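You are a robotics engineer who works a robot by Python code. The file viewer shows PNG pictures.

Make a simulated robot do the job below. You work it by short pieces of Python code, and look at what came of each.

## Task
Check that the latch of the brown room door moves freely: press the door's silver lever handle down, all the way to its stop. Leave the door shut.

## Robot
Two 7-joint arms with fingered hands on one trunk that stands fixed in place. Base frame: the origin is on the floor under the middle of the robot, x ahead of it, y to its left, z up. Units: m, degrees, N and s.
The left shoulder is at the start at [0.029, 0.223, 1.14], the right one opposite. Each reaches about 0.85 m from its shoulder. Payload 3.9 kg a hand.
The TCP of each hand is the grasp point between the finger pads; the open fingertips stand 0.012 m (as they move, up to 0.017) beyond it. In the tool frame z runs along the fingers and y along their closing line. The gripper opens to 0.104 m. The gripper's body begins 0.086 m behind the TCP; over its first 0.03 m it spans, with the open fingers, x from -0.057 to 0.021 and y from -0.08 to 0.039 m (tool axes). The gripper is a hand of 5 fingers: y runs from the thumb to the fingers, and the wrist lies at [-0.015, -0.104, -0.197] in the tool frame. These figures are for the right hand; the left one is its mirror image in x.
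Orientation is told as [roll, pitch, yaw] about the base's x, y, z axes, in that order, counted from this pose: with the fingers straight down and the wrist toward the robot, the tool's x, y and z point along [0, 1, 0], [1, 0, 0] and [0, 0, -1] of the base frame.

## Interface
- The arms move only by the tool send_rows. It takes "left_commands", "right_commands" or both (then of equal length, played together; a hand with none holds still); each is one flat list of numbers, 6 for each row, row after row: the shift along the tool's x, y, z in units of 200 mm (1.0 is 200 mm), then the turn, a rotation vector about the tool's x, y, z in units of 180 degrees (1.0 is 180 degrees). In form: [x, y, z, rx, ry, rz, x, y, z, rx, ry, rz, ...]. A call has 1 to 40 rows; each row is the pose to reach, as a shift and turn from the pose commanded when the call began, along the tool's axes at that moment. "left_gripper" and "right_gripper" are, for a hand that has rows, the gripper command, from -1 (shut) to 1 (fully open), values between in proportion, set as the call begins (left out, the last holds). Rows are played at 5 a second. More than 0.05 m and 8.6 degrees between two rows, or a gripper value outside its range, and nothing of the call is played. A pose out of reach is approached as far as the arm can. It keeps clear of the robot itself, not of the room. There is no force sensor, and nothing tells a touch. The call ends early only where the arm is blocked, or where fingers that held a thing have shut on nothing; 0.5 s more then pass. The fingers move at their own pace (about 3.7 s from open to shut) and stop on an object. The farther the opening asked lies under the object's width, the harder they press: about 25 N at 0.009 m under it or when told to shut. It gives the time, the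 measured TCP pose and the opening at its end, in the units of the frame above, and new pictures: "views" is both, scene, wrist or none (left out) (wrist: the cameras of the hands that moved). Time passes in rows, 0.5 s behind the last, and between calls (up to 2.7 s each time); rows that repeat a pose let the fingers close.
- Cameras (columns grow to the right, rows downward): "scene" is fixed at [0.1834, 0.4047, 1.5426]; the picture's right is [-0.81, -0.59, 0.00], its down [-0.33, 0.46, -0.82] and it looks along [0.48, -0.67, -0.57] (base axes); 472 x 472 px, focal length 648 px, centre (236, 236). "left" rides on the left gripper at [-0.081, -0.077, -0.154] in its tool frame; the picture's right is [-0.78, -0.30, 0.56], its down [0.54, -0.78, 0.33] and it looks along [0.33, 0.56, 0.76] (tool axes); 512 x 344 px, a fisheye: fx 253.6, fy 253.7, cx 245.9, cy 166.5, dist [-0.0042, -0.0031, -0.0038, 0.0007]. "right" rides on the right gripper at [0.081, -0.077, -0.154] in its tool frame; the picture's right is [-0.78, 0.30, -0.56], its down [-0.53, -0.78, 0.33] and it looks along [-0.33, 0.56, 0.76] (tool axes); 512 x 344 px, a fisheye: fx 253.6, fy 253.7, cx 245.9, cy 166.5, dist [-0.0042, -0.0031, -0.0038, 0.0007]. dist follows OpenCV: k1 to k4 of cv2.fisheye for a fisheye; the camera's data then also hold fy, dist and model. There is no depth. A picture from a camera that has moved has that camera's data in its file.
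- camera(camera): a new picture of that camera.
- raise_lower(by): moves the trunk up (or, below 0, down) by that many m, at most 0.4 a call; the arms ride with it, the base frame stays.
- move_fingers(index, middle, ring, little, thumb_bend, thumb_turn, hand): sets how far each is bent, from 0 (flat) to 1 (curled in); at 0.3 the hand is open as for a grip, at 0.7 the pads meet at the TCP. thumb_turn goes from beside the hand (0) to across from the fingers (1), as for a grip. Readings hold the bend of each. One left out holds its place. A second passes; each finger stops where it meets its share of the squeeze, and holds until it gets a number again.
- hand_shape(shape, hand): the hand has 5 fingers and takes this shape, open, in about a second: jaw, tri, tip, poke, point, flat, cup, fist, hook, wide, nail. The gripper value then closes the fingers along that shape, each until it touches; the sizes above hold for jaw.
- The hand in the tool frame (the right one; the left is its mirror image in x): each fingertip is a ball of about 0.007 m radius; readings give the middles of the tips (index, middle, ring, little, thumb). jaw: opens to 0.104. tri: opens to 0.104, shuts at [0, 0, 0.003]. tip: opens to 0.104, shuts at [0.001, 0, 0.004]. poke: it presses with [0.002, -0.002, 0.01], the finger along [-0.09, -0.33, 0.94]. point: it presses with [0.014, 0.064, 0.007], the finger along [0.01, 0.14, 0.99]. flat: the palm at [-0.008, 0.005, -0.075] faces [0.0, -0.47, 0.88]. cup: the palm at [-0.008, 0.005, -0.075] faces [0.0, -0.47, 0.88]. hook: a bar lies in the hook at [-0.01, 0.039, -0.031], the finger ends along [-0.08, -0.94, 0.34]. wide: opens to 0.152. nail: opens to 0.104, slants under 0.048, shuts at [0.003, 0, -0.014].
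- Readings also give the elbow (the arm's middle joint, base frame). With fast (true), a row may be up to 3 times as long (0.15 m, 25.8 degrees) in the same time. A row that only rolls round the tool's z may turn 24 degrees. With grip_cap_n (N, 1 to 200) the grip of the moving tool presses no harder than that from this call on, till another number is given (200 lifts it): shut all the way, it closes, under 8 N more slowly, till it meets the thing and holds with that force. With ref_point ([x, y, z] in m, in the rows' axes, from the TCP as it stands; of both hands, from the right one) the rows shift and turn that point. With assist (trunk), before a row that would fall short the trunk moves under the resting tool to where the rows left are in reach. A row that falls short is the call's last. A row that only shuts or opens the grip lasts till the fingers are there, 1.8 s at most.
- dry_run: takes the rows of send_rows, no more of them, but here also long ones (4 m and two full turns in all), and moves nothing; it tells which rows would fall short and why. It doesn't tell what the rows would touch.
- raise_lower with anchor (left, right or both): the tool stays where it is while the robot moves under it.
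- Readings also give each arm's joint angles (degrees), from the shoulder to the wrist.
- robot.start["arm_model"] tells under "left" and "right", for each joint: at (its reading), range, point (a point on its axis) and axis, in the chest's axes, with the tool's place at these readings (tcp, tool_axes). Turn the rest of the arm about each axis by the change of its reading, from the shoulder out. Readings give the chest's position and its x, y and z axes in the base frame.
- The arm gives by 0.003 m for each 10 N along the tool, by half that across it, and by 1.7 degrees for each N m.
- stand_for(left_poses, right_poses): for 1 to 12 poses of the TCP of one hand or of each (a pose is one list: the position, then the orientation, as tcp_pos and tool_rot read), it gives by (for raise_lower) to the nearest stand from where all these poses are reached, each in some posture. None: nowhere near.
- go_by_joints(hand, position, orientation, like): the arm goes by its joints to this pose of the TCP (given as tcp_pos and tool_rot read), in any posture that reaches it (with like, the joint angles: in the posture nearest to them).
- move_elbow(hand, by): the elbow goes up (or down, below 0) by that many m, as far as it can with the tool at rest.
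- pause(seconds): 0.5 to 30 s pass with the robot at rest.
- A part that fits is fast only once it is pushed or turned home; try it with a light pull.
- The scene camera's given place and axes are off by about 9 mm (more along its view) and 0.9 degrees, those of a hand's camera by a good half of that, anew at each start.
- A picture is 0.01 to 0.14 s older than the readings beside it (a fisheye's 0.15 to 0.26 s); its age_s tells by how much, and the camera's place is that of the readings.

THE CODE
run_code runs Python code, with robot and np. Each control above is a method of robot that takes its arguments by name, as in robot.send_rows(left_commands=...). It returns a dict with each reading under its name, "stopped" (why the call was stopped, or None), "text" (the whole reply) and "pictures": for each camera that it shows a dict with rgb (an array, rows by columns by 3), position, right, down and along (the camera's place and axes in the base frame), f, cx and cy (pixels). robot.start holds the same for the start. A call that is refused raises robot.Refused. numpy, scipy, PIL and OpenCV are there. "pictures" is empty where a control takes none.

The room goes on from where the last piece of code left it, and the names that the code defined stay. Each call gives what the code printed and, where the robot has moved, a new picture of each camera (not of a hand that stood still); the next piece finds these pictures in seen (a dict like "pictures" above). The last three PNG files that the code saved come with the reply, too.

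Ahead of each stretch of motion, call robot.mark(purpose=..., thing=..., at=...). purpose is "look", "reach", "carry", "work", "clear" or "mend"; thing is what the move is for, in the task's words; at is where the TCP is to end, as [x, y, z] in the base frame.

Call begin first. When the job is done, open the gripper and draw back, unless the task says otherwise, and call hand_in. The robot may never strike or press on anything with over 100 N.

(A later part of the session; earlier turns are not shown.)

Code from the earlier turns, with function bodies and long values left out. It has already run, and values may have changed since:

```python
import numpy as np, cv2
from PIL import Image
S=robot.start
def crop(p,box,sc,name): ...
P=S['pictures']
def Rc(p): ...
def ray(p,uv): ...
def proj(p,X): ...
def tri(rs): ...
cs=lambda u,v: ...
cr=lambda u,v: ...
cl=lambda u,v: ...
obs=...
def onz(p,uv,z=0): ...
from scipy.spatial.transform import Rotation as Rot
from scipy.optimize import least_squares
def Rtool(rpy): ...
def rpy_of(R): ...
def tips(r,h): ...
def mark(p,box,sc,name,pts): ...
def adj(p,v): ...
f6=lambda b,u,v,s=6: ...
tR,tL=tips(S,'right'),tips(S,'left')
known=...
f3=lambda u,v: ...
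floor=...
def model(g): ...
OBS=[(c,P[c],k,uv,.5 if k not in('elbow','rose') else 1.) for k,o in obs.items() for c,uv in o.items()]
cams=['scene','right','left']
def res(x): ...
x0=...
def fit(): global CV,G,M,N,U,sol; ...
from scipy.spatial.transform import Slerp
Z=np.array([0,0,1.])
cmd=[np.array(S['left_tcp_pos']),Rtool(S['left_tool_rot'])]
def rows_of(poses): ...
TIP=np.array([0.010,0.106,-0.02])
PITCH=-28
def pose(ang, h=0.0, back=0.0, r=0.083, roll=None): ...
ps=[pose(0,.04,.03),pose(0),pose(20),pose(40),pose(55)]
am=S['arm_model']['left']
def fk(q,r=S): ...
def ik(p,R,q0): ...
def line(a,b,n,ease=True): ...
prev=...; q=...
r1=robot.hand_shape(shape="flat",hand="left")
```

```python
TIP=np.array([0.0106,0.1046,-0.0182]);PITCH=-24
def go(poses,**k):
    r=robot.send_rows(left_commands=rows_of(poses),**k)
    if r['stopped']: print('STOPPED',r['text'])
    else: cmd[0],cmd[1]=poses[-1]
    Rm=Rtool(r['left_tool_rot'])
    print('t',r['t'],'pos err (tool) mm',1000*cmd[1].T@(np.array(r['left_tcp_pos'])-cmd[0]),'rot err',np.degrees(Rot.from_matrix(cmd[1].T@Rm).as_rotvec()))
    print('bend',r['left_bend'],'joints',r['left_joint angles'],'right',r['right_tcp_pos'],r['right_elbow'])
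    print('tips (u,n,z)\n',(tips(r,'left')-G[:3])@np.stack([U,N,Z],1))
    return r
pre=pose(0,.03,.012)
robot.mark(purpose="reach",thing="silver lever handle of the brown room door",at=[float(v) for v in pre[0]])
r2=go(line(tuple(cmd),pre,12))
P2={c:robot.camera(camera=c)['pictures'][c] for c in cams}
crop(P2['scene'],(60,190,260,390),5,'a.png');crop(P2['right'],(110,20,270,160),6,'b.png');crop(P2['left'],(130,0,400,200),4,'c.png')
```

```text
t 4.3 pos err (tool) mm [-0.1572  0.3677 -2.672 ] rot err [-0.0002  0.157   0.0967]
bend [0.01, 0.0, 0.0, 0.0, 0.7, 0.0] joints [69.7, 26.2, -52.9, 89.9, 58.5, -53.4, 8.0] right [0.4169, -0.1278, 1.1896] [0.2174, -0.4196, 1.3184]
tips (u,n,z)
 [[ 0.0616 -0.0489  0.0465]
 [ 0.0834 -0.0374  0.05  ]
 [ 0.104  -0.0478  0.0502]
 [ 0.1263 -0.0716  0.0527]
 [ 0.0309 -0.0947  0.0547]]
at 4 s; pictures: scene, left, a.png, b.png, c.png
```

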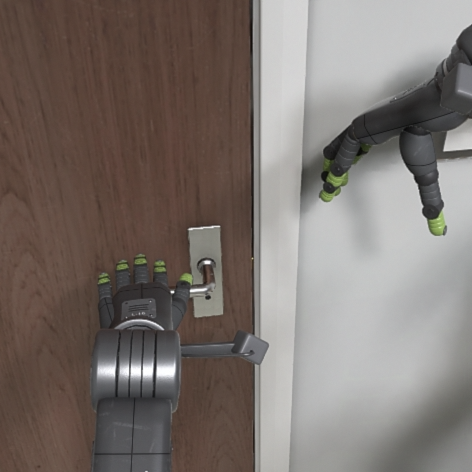

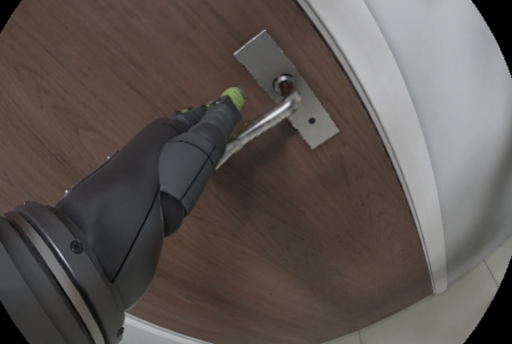

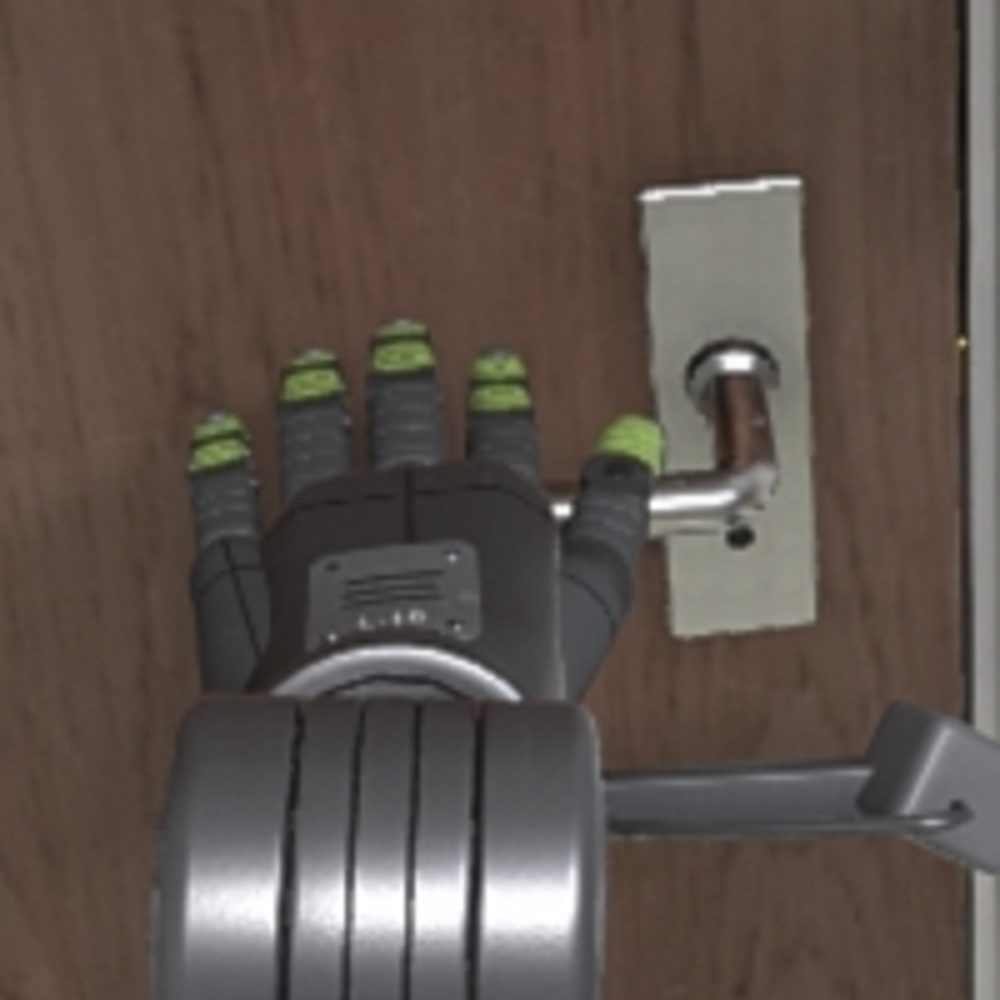

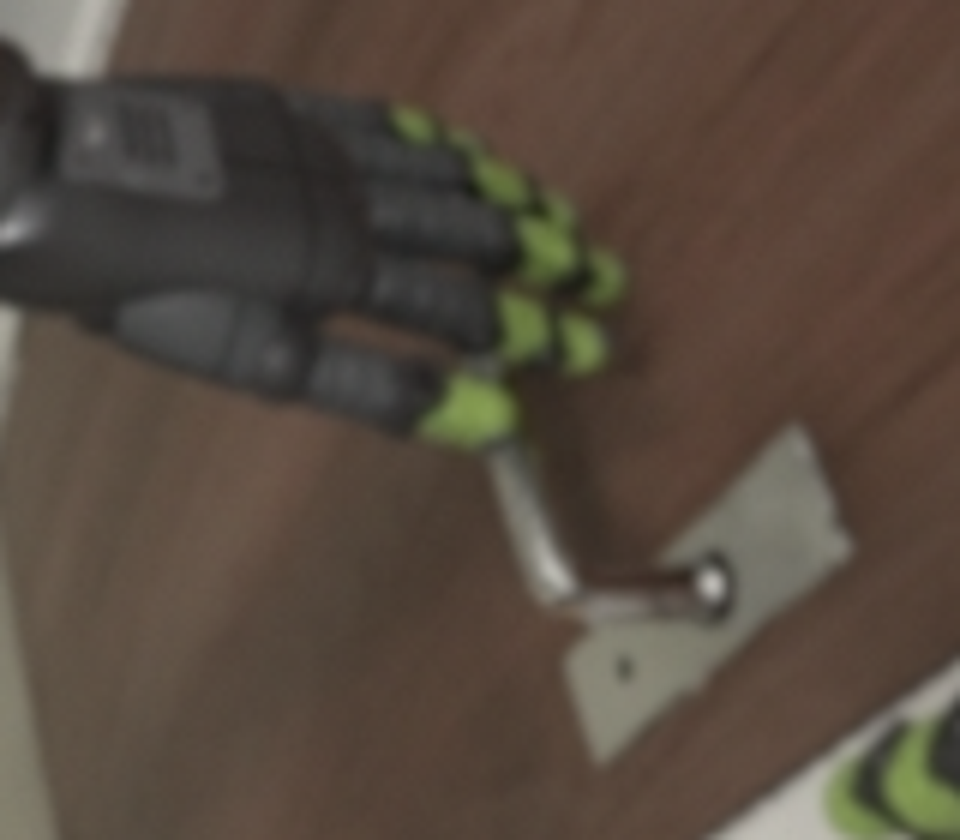

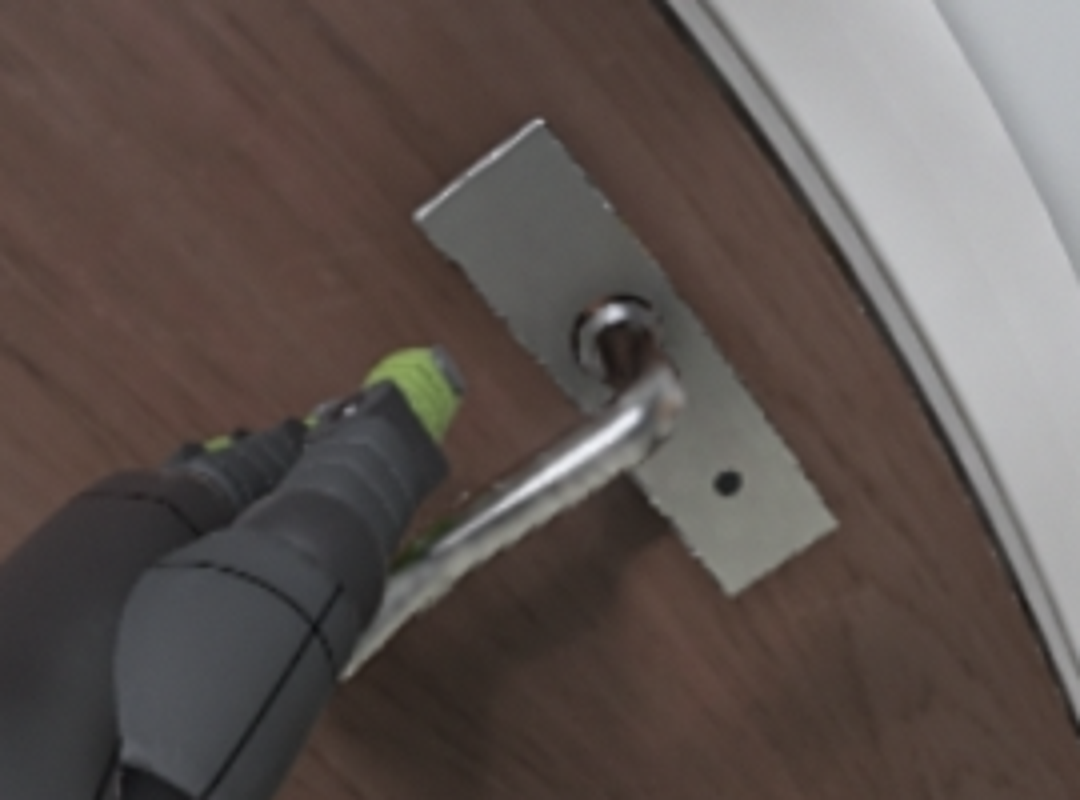

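```python
rc=robot.camera(camera='left');print(rc['text']);print(r2['text'])
t2=tips(rc if 'left_tcp_pos' in rc else r2,'left')
l4=lambda u,v:f6((130,0),u,v,4)
OBS+=[('left',P2['left'],k,l4(*uv),s) for k,uv,s in[('TL',(416,219),.6),('TR',(542,121),.6),('BL',(732,597),.6),('BR',(839,524),.6),('key',(727,483),.5),('rose',(618,341),1.),('elbow',(652,402),1.5)]]
s5=lambda u,v:f6((60,190),u,v,5);r6=lambda u,v:f6((110,20),u,v,6)
known+=[('scene',P2['scene'],t2[i],s5(*uv),1.5) for i,uv in[(0,(497,376)),(1,(402,346)),(2,(313,375)),(3,(220,439))]]
known+=[('right',P2['right'],t2[i],r6(*uv),1.) for i,uv in[(0,(583,347)),(1,(601,277))]]
x0=sol.x;fit()
B=np.stack([U,N,Z],1);print((t2-G[:3])@B)
def lever(a,rs=(0,.03,.06,.09,.119),h=0):
    Q=Rot.from_rotvec(-N*np.radians(a)).as_matrix();return [G[:3]+Q@(r*U-G[8]*N+h*Z) for r in rs]
mark(adj(P2['left'],CV['left']),(130,0,400,200),4,'c.png',list(M.values())+lever(0,h=.008)+lever(0,h=-.008))
mark(adj(P['scene'],CV['scene']),(100,210,260,330),6,'a.png',list(M.values())+lever(0))
```

```text
taken
t: 4.3
left_tcp_pos: [0.6136, 0.0122, 1.0026]
left_tool_rot: [0.2, -24.0, -44.5]
left_finger_gap: 0.0003
left_shape: flat
left_bend: [0.01, 0.0, 0.0, 0.0, 0.7, 0.0]
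left_fingertips: [[-0.0104, 0.0946, -0.021], [0.0114, 0.1065, -0.0194], [0.032, 0.097, -0.0238], [0.0543, 0.0763, -0.0357], [-0.0411, 0.0561, -0.0472]]
left_joint angles: [69.7, 26.2, -52.9, 89.9, 58.5, -53.4, 8.0]
left_elbow: [0.3085, 0.3566, 1.0284]
right_tcp_pos: [0.4169, -0.1278, 1.1896]
right_tool_rot: [0.1, 0.2, -0.1]
right_finger_gap: 0.1033
right_shape: jaw
right_bend: [0.3, 0.3, 0.3, 0.3, 0.3, 0.97]
right_fingertips: [[0.0059, 0.0569, 0.0025], [-0.0113, 0.0594, 0.0035], [-0.0281, 0.0591, -0.0001], [-0.0432, 0.0569, -0.0189], [-0.0002, -0.0587, 0.0022]]
right_joint angles: [137.6, 40.9, -92.8, 112.2, -84.7, 89.6, -108.8]
right_elbow: [0.2174, -0.4196, 1.3184]
left joints allow a turn about the tool's z of: [100.0, -170.0]
trunk travel left (down, up): [-0.257, 0.134]
chest position: [-0.0086, -0.0011, 1.1415]
chest axes: [[0.9977, 0.0, -0.0682], [0.0, 1.0, 0.0003], [0.0682, -0.0003, 0.9977]]
cost 24.959038508172195 140
[ 0.6496 -0.1243  1.0215  0.7919  0.0204  0.0584  0.0895  0.0554  0.0513  0.1164  0.0523  0.0001 -0.0004  0.0003] 45.37379832623142
[0.001  0.0008 0.0011 0.0111 0.0002 0.0008 0.0009 0.0009 0.0015 0.0009 0.0019 0.0009 0.0015 0.0009]
scene [-0.007   0.0033  0.0133] [ 0.6603 -1.2455  0.4721]
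right [ 0.0024  0.0018 -0.0059] [0.531  0.066  0.3532]
left [-0.0016  0.0024 -0.0046] [-0.0192 -0.3729  0.531 ]
{'TL': array([ 0.6639, -0.1098,  1.0799]), 'TR': array([ 0.6353, -0.1388,  1.0799]), 'BL': array([ 0.6639, -0.1098,  0.932 ]), 'BR': array([ 0.6353, -0.1388,  0.932 ]), 'key': array([ 0.6496, -0.1243,  0.9661]), 'rose': array([ 0.6482, -0.1229,  1.0215]), 'elbow': array([ 0.6133, -0.088 ,  1.0217]), 'tip': array([ 0.6941, -0.0047,  1.0211])}
[[ 0.0616 -0.0436  0.0387]
 [ 0.0834 -0.0321  0.0422]
 [ 0.104  -0.0427  0.0424]
 [ 0.1262 -0.0665  0.0449]
 [ 0.0307 -0.0893  0.0469]]
at 4 s; pictures: c.png, a.png
```

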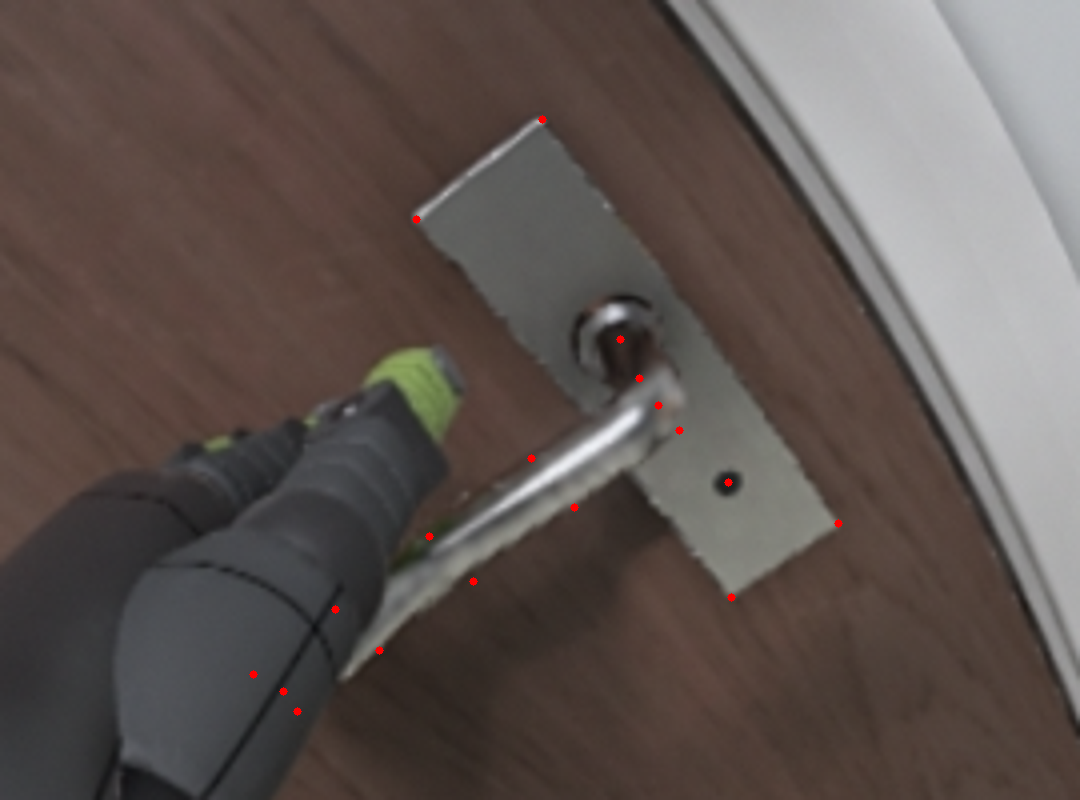

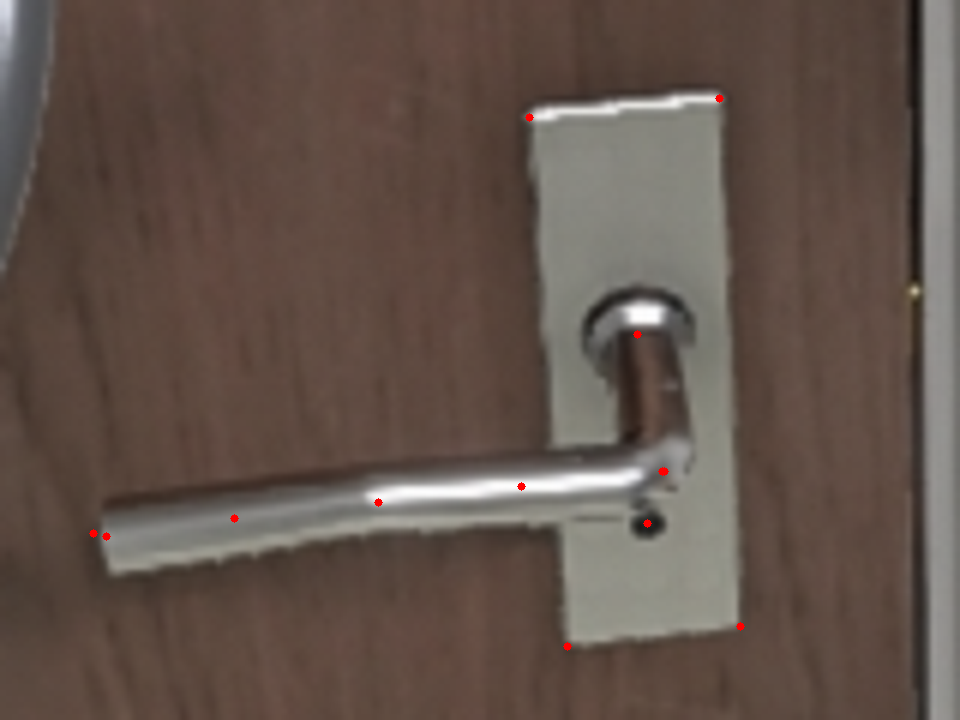

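```python
TIP=np.array([0.011,0.106,-0.0192]);BK=-0.003
path=[pose(0,.018,.002),pose(0,.010,-.002),pose(0,.002,BK)]+[pose(a,0,BK) for a in(3,7.5,12,17,22,26.5,30,32)]
print([np.linalg.norm(a[0]-b[0]).round(4) for a,b in zip([cmd]+path,path)])
robot.mark(purpose="work",thing="silver lever handle of the brown room door",at=[float(v) for v in path[-1][0]])
r3=go(path)
def look(angs):
    Pn={c:robot.camera(camera=c)['pictures'][c] for c in cams}
    pts=[M[k] for k in('TL','TR','BL','BR','key')]+sum([lever(a,(0,.03,.06,.09,.116)) for a in angs],[])
    mark(adj(Pn['scene'],CV['scene']),(80,210,280,400),5,'a.png',pts)
    mark(adj(Pn['right'],CV['right']),(110,30,270,170),6,'b.png',pts)
    mark(adj(Pn['left'],CV['left']),(150,0,420,200),4,'c.png',pts)
    return Pn
P3=look([20,30])
```

```text
[np.float64(0.0071), np.float64(0.0089), np.float64(0.0081), np.float64(0.0062), np.float64(0.0067), np.float64(0.0067), np.float64(0.0074), np.float64(0.0074), np.float64(0.0067), np.float64(0.0052), np.float64(0.003)]
t 7.0 pos err (tool) mm [-1.4074  1.5059 -2.4046] rot err [-0.5048  0.129  -0.1668]
bend [0.0, 0.0, 0.0, 0.0, 0.7, 0.0] joints [59.1, 22.2, -46.1, 79.8, 78.9, -47.5, 6.4] right [0.4169, -0.1276, 1.1897] [0.2174, -0.4196, 1.3184]
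tips (u,n,z)
 [[ 0.0603 -0.0332 -0.0134]
 [ 0.079  -0.0227 -0.0259]
 [ 0.1    -0.0305 -0.0363]
 [ 0.1176 -0.0565 -0.0477]
 [ 0.0377 -0.0793  0.0046]]
at 7 s; pictures: scene, left, a.png, b.png, c.png
```

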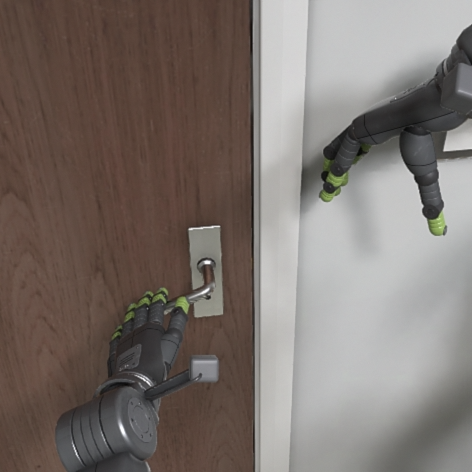

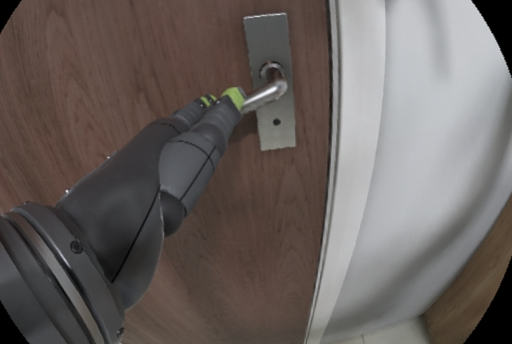

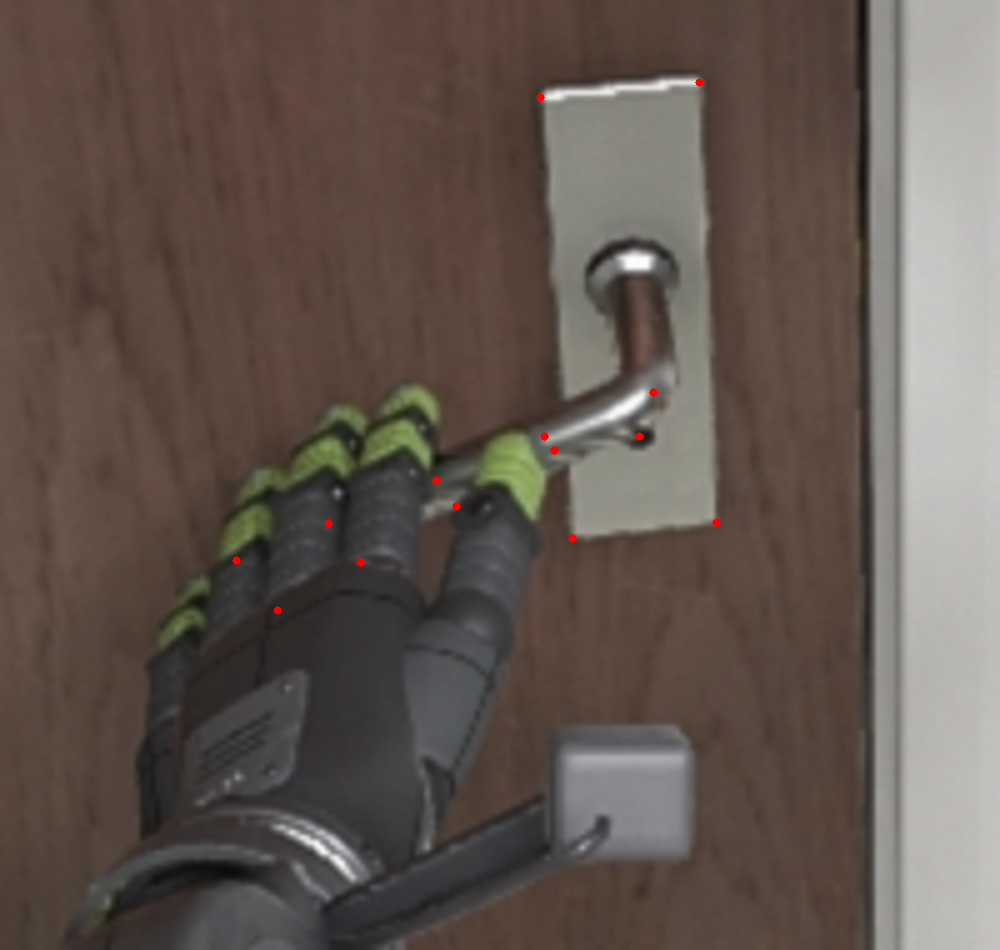

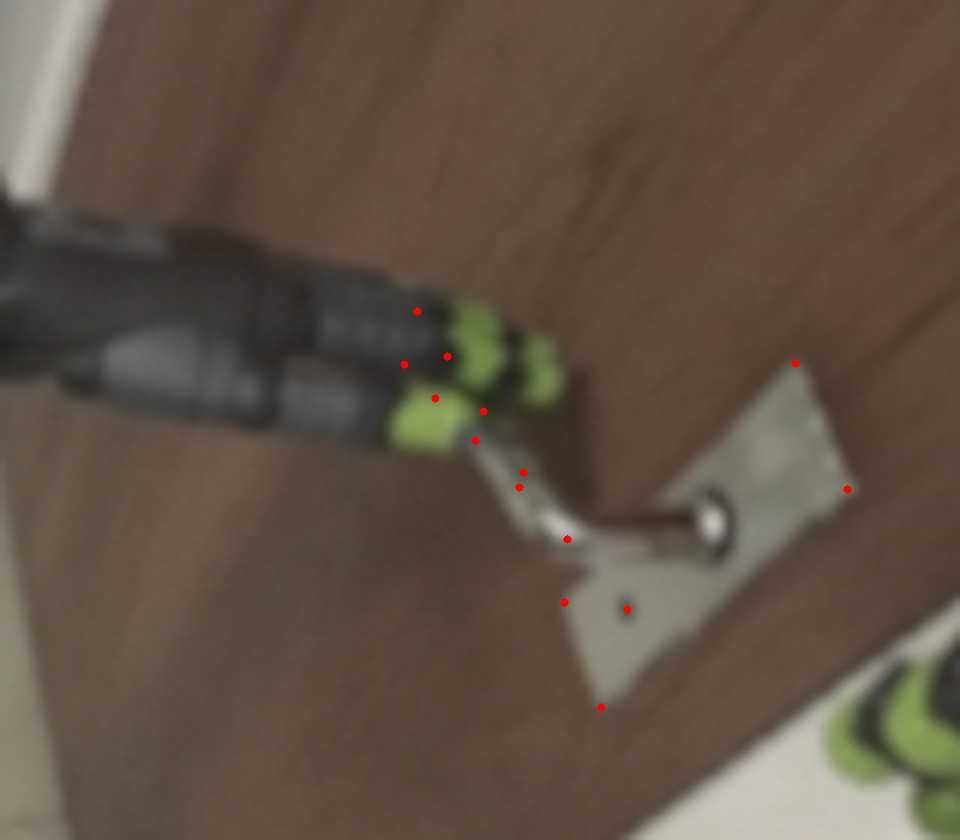

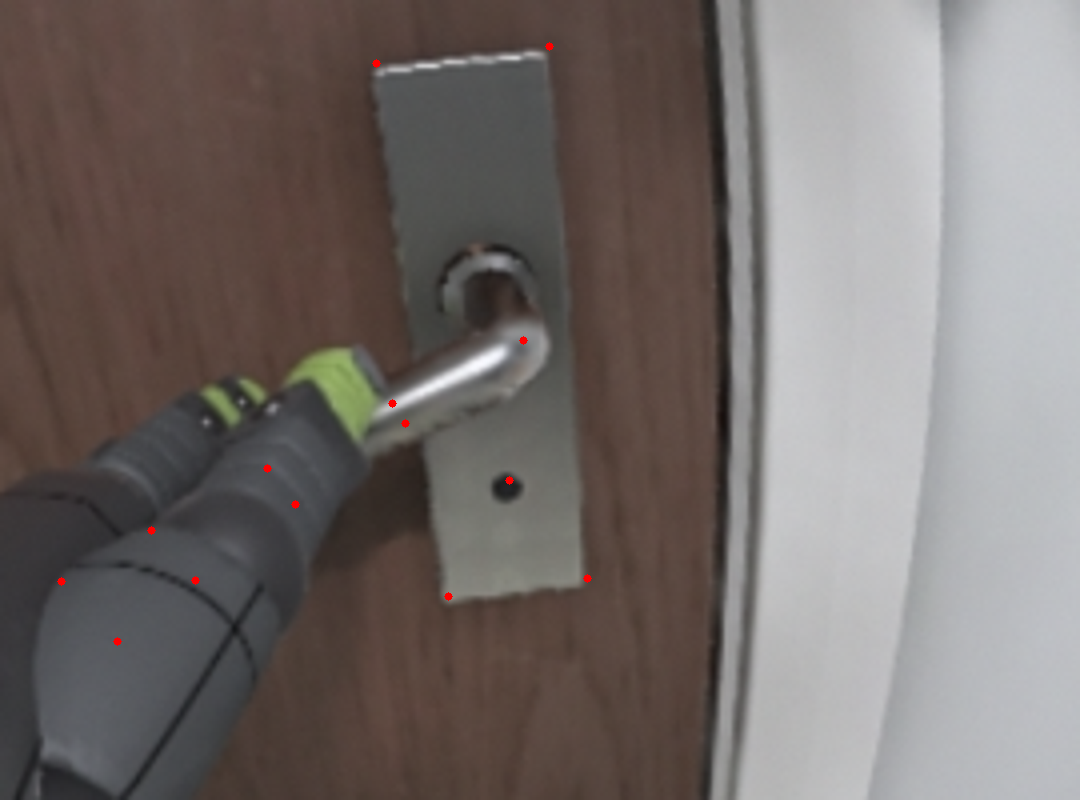

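```python
print(r3['left_fingertips'])
path=[pose(a,0,BK) for a in(34,37.5,41,44,46)]
robot.mark(purpose="work",thing="silver lever handle of the brown room door",at=[float(v) for v in path[-1][0]])
r4=go(path);print(r4['left_fingertips'])
def projN(p,X):
    c=(X-p['position'])@Rc(p)
    if 'dist' in p:
        r=np.hypot(c[...,0],c[...,1]);t=np.arctan2(r,c[...,2]);k=p['dist'];td=t*(1+k[0]*t**2+k[1]*t**4+k[2]*t**6+k[3]*t**8)
        return p['cx']+p['f']*td*c[...,0]/r,p['cy']+p['fy']*td*c[...,1]/r
    return p['cx']+p['f']*c[...,0]/c[...,2],p['cy']+p['f']*c[...,1]/c[...,2]
def rect(p,c):
    s=3500;uu,zz=np.meshgrid(.12-np.arange(500)/s,.025-np.arange(420)/s)
    x,y=projN(adj(p,CV[c]),G[:3]-.050*N+uu[...,None]*U+zz[...,None]*Z)
    a=cv2.remap(p['rgb'],x.astype('f'),y.astype('f'),cv2.INTER_CUBIC)
    for an in range(0,61,10):
        for r in np.arange(0,.12,.015):
            cv2.circle(a,(int((.12-r*np.cos(np.radians(an)))*s),int((.025+r*np.sin(np.radians(an)))*s)),2,(255,0,0) if an%30 else (0,255,255),-1)
    return a
def snap(): return {c:robot.camera(camera=c)['pictures'][c] for c in cams}
def sheet(L): Image.fromarray(np.vstack([np.hstack([rect(p[c],c) for c in cams]) for p in L])).save('a.png')
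P4=snap();sheet([P3,P4])
```

```text
[[-0.0126, 0.0968, -0.0251], [0.0098, 0.1062, -0.02], [0.0332, 0.1001, -0.0253], [0.0543, 0.0763, -0.0357], [-0.0411, 0.0561, -0.0472]]
t 8.6 pos err (tool) mm [-1.4774  3.497  -2.8198] rot err [-0.377   0.0291  0.1848]
bend [0.0, 0.0, 0.0, 0.0, 0.7, 0.0] joints [55.1, 19.8, -42.4, 76.4, 87.9, -47.7, 6.1] right [0.417, -0.1275, 1.1896] [0.2174, -0.4196, 1.3184]
tips (u,n,z)
 [[ 0.0556 -0.0315 -0.0264]
 [ 0.0706 -0.0208 -0.043 ]
 [ 0.0867 -0.0302 -0.0601]
 [ 0.103  -0.0544 -0.0737]
 [ 0.0382 -0.0778 -0.0037]]
[[-0.0126, 0.0968, -0.0251], [0.0098, 0.1062, -0.02], [0.0333, 0.0974, -0.0236], [0.0543, 0.0763, -0.0357], [-0.0411, 0.0561, -0.0472]]
at 9 s; pictures: scene, left, a.png
```

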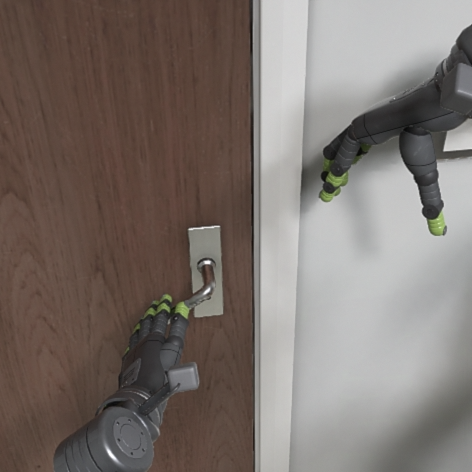

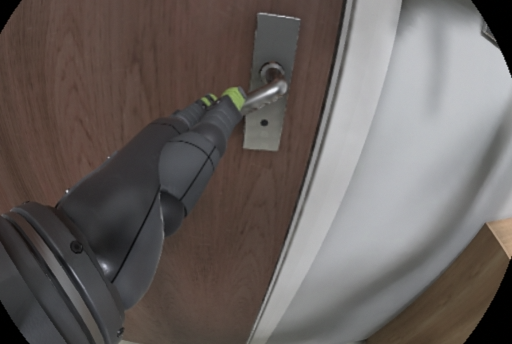

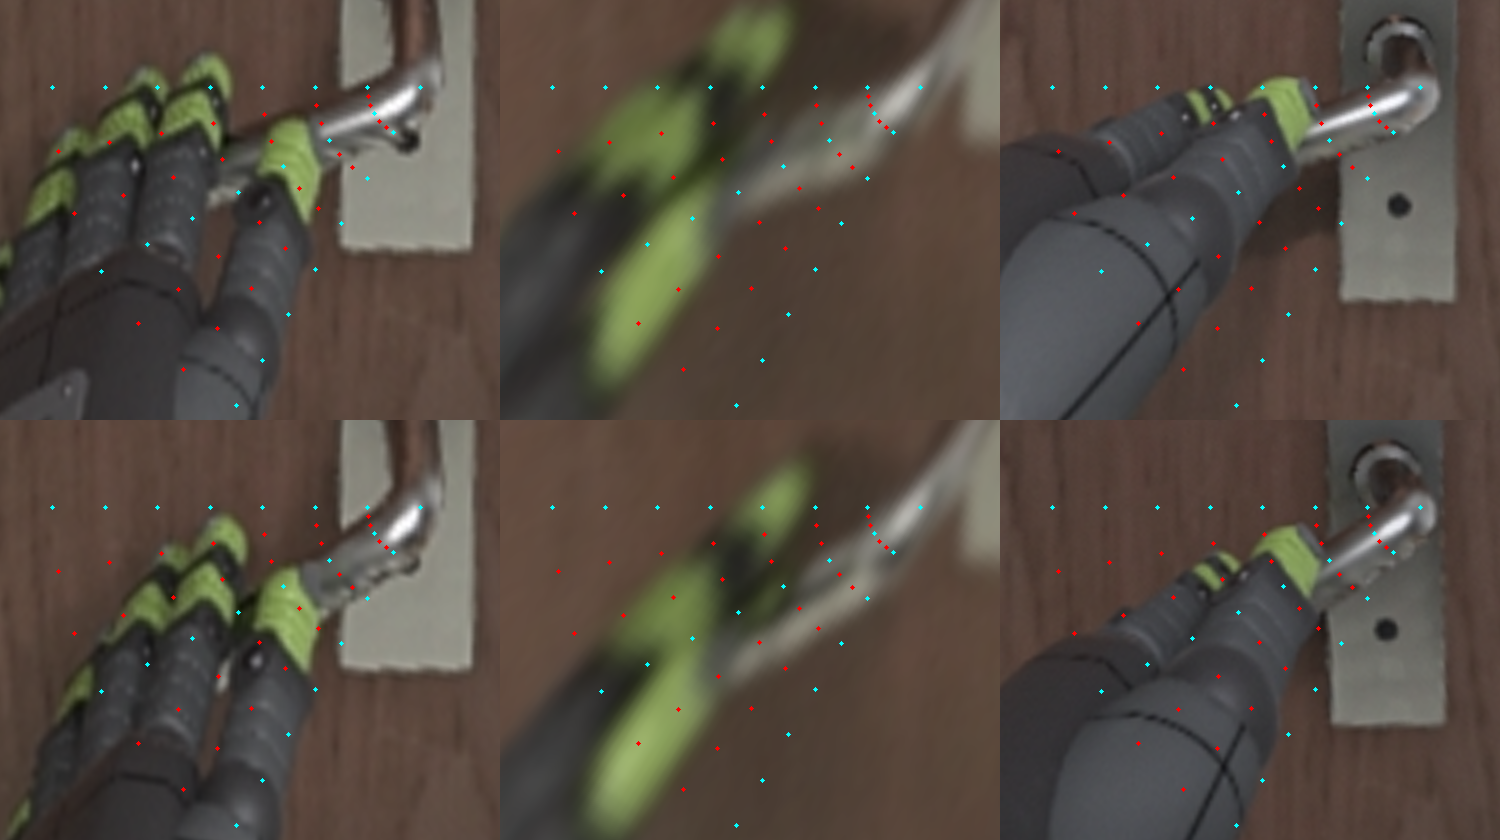

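```python
path=[pose(a,0,BK) for a in(48,51,53.5,55)]
robot.mark(purpose="work",thing="silver lever handle of the brown room door",at=[float(v) for v in path[-1][0]])
r5=go(path);print(r5['left_fingertips'])
P5=snap();sheet([P4,P5])
```

```text
t 9.9 pos err (tool) mm [-1.2923  2.7455 -7.3672] rot err [-1.4856  0.3121  0.7213]
bend [0.0, 0.0, 0.0, 0.0, 0.7, 0.0] joints [52.0, 18.5, -39.8, 75.8, 92.3, -46.9, 6.9] right [0.4168, -0.127, 1.1897] [0.2174, -0.4196, 1.3184]
tips (u,n,z)
 [[ 0.0546 -0.0354 -0.0311]
 [ 0.067  -0.0233 -0.0492]
 [ 0.083  -0.0329 -0.0642]
 [ 0.0942 -0.0578 -0.0852]
 [ 0.0402 -0.0819 -0.0068]]
[[-0.0126, 0.0968, -0.0251], [0.0095, 0.1074, -0.0196], [0.0309, 0.1004, -0.0277], [0.0543, 0.0763, -0.0357], [-0.0411, 0.0561, -0.0472]]
at 10 s; pictures: scene, left, a.png
```

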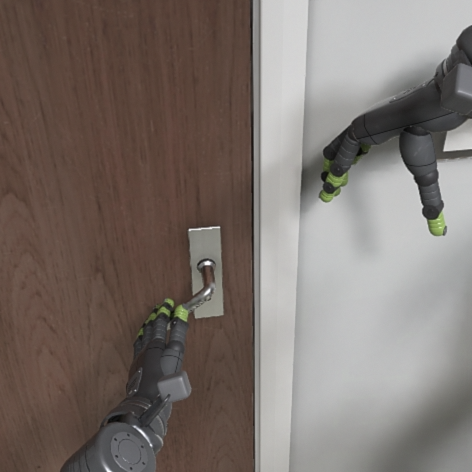

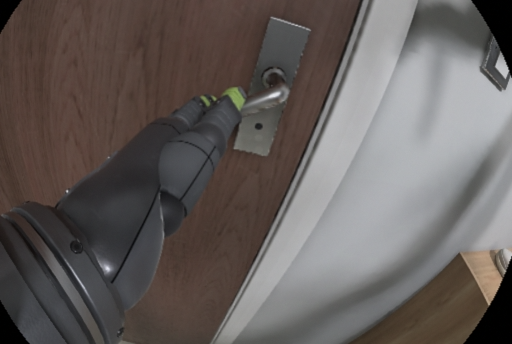

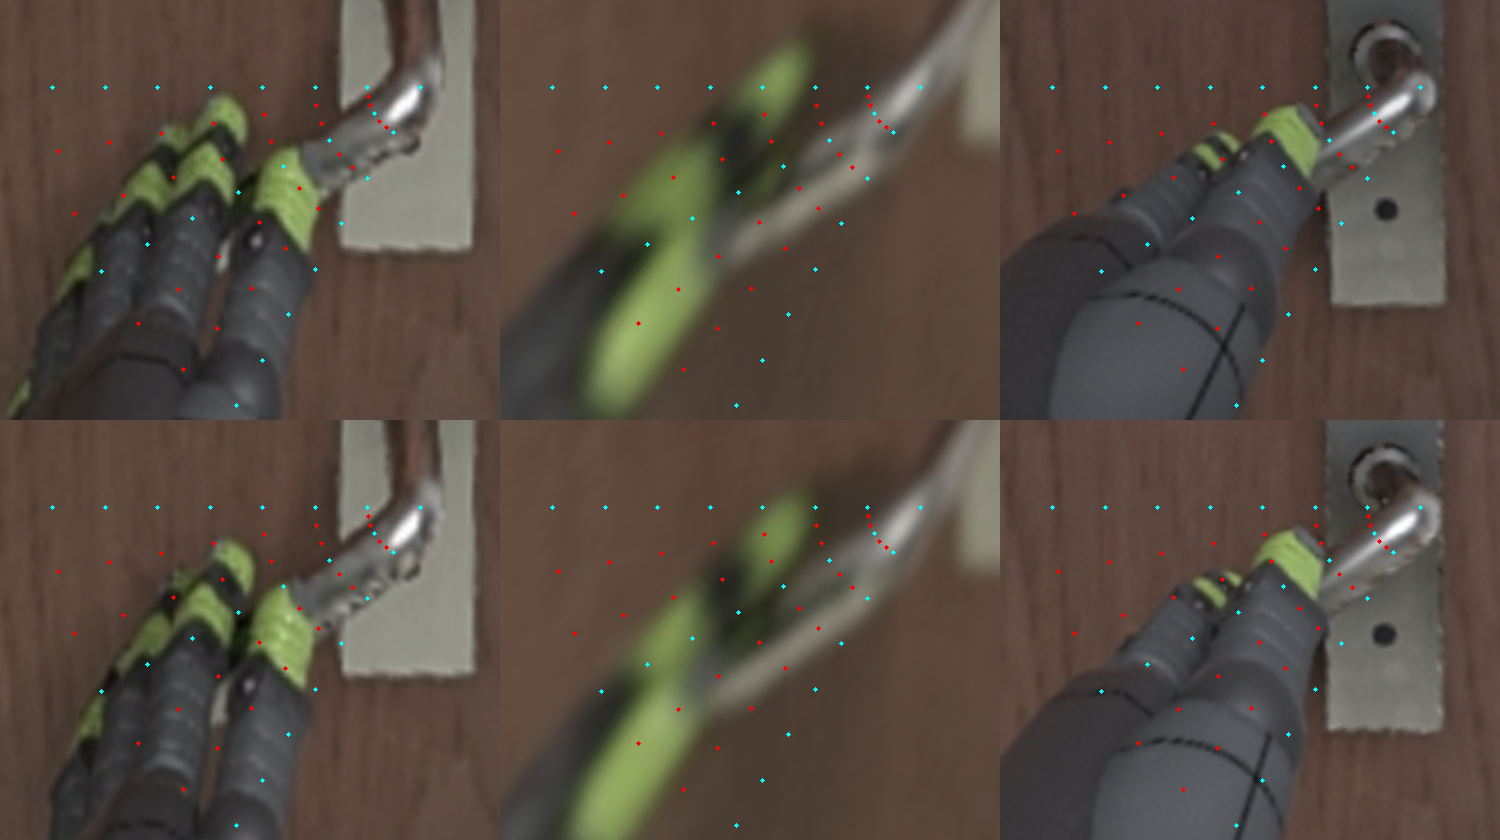

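```python
def gray(p): return cv2.cvtColor(p['rgb'],cv2.COLOR_RGB2GRAY).astype('f')
def shift(a,b,box):
    A=gray(a)[box[1]:box[3],box[0]:box[2]];W=np.array([[1,0,box[0]],[0,1,box[1]]],'f')
    cc,W=cv2.findTransformECC(A,gray(b),W,cv2.MOTION_TRANSLATION,(3,200,1e-6),None,1);return W[:,2]-box[:2]
print('px per mm toward the robot',proj(adj(P['scene'],CV['scene']),M['TL']-.001*N)-proj(adj(P['scene'],CV['scene']),M['TL']))
for n,p in(('P2',P2),('P3',P3),('P4',P4),('P5',P5)): print(n,shift(P['scene'],p['scene'],(180,215,230,250)))
def strip(L,box=(160,215,270,340),sc=4,name='b.png'):
    Image.fromarray(np.hstack([cv2.resize(p['scene']['rgb'][box[1]:box[3],box[0]:box[2]],None,fx=sc,fy=sc,interpolation=cv2.INTER_CUBIC) for p in L])).save(name)
strip([P,P4,P5])
```

```text
px per mm toward the robot [0.0696 0.4246]
P2 [-0.0259  0.0008]
P3 [ 0.0101 -0.0029]
P4 [0.0841 0.0836]
P5 [0.1022 0.7941]
at 10 s; pictures: b.png
```

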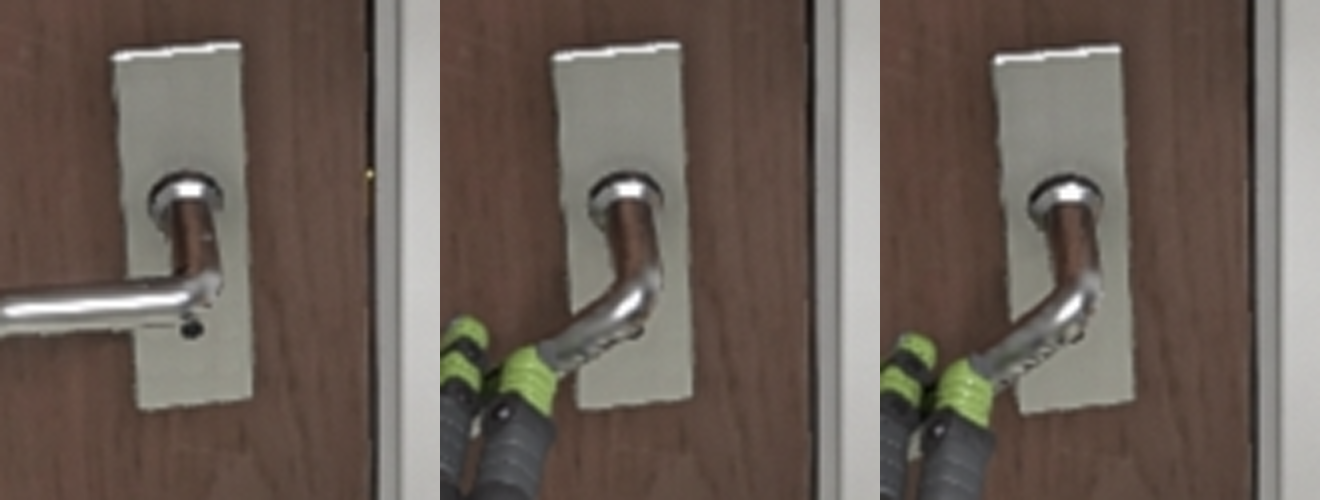

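```python
path=[pose(56.5,0,BK-.0018),pose(58,0,BK-.0032)]
robot.mark(purpose="work",thing="silver lever handle of the brown room door",at=[float(v) for v in path[-1][0]])
r6=go(path);print(r6['left_fingertips'])
P6=snap();sheet([P5,P6]);strip([P4,P5,P6]);print(shift(P['scene'],P6['scene'],(180,215,230,250)))
```

```text
t 10.9 pos err (tool) mm [ -2.2716   4.489  -11.5153] rot err [-2.3226  0.7392  1.0322]
bend [0.0, 0.0, 0.0, 0.0, 0.7, 0.0] joints [51.3, 17.9, -39.1, 75.5, 93.3, -46.2, 7.3] right [0.4187, -0.1261, 1.1893] [0.2191, -0.4223, 1.3187]
tips (u,n,z)
 [[ 0.0565 -0.0337 -0.0317]
 [ 0.0694 -0.0216 -0.0492]
 [ 0.0837 -0.0312 -0.064 ]
 [ 0.0936 -0.0556 -0.0856]
 [ 0.0428 -0.0798 -0.0051]]
[[-0.0108, 0.0958, -0.0242], [0.011, 0.107, -0.02], [0.0311, 0.0999, -0.0279], [0.0543, 0.0763, -0.0357], [-0.0411, 0.0561, -0.0472]]
[0.0099 0.0052]
at 11 s; pictures: scene, a.png, b.png
```

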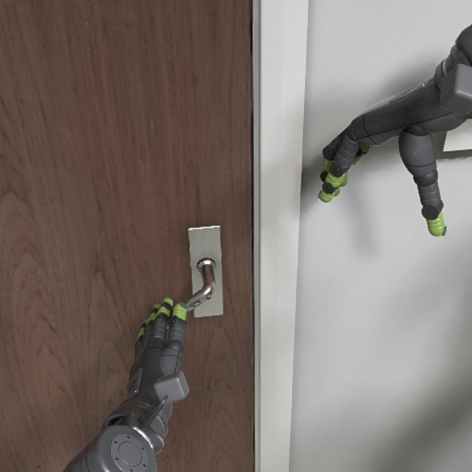

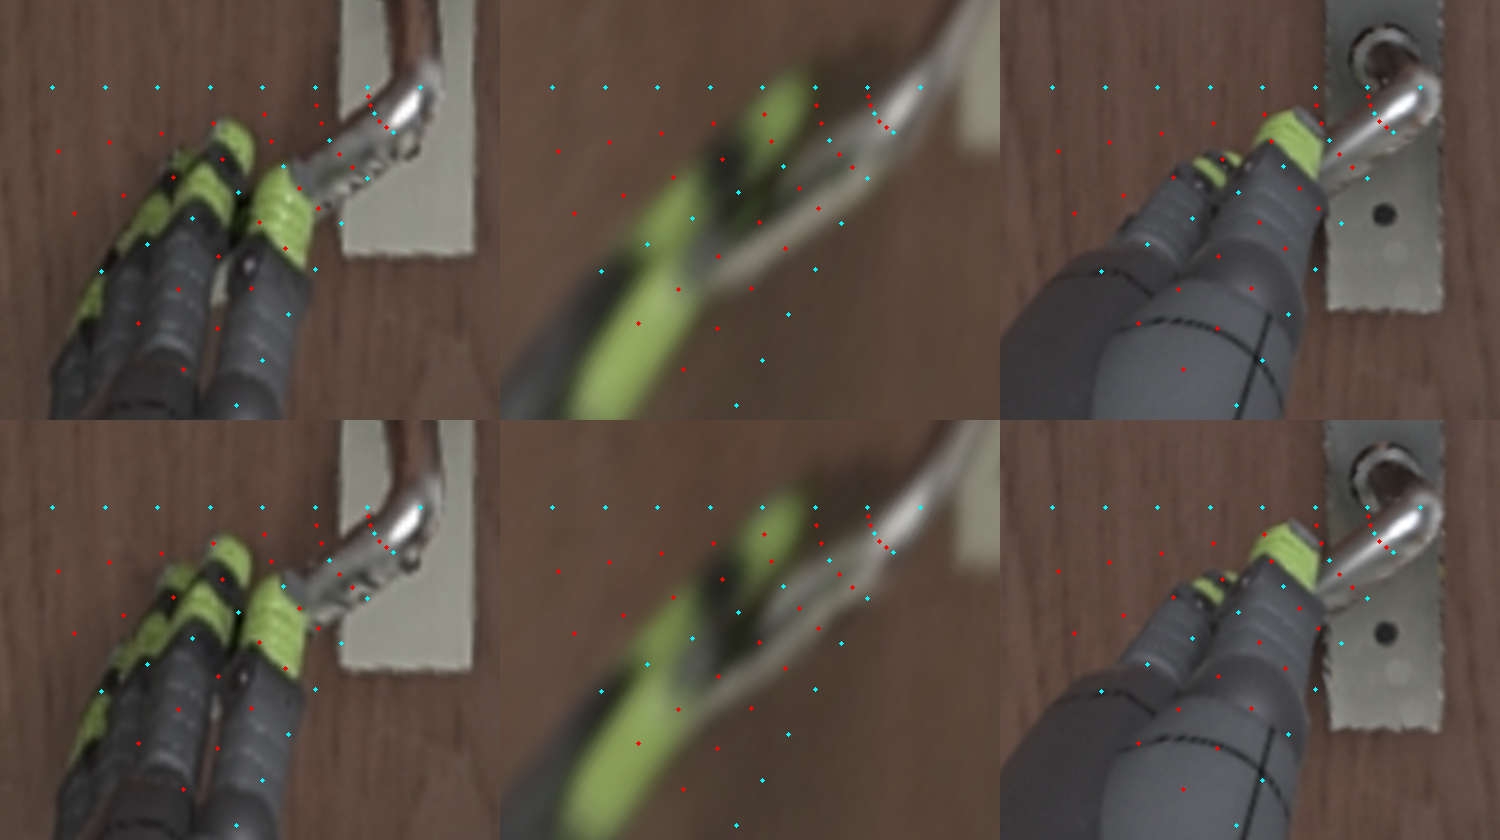

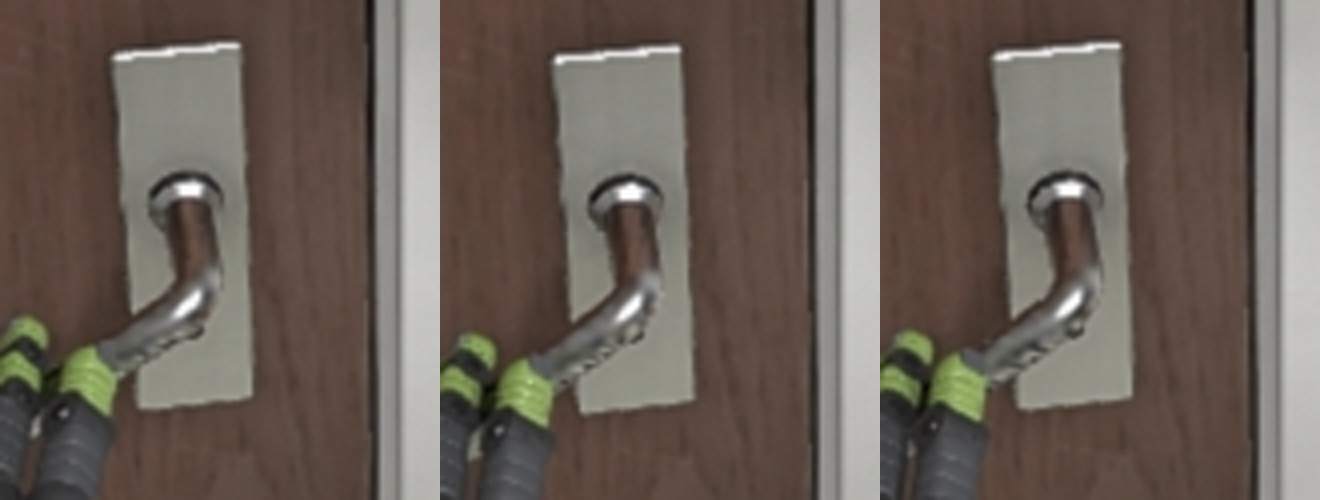

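```python
b=BK-.0032
path=[pose(a,0,b-.0015*min(1,(58-a)/25)) for a in(55.5,51,45,39,33,27,21,15,9,4)]
path+=[pose(1,.004,b-.0015),pose(0,.014,b-.001),pose(0,.026,0.0),pose(0,.038,.018),pose(0,.048,.045),pose(0,.055,.075),pose(0,.059,.10),pose(0,.06,.115),pose(0,.06,.12)]
robot.mark(purpose="clear",thing="silver lever handle of the brown room door",at=[float(v) for v in path[-1][0]])
r7=go(path)
P7=snap();strip([P,P6,P7]);print('door shift px',shift(P['scene'],P7['scene'],(180,215,230,250)));sheet([P,P7])
```

```text
t 15.7 pos err (tool) mm [-2.1079  3.0906  0.0239] rot err [ 0.1999 -0.0489 -0.1156]
bend [0.0, 0.0, 0.01, 0.01, 0.7, 0.0] joints [66.6, 43.4, -47.1, 110.9, 65.5, -58.4, 13.2] right [0.417, -0.1268, 1.19] [0.2191, -0.4223, 1.3187]
tips (u,n,z)
 [[ 0.0595 -0.1537  0.078 ]
 [ 0.0811 -0.1423  0.0763]
 [ 0.1029 -0.1522  0.0761]
 [ 0.1252 -0.1775  0.0804]
 [ 0.0289 -0.1992  0.082 ]]
door shift px [0.1116 1.0074]
at 16 s; pictures: scene, left, b.png, a.png
```

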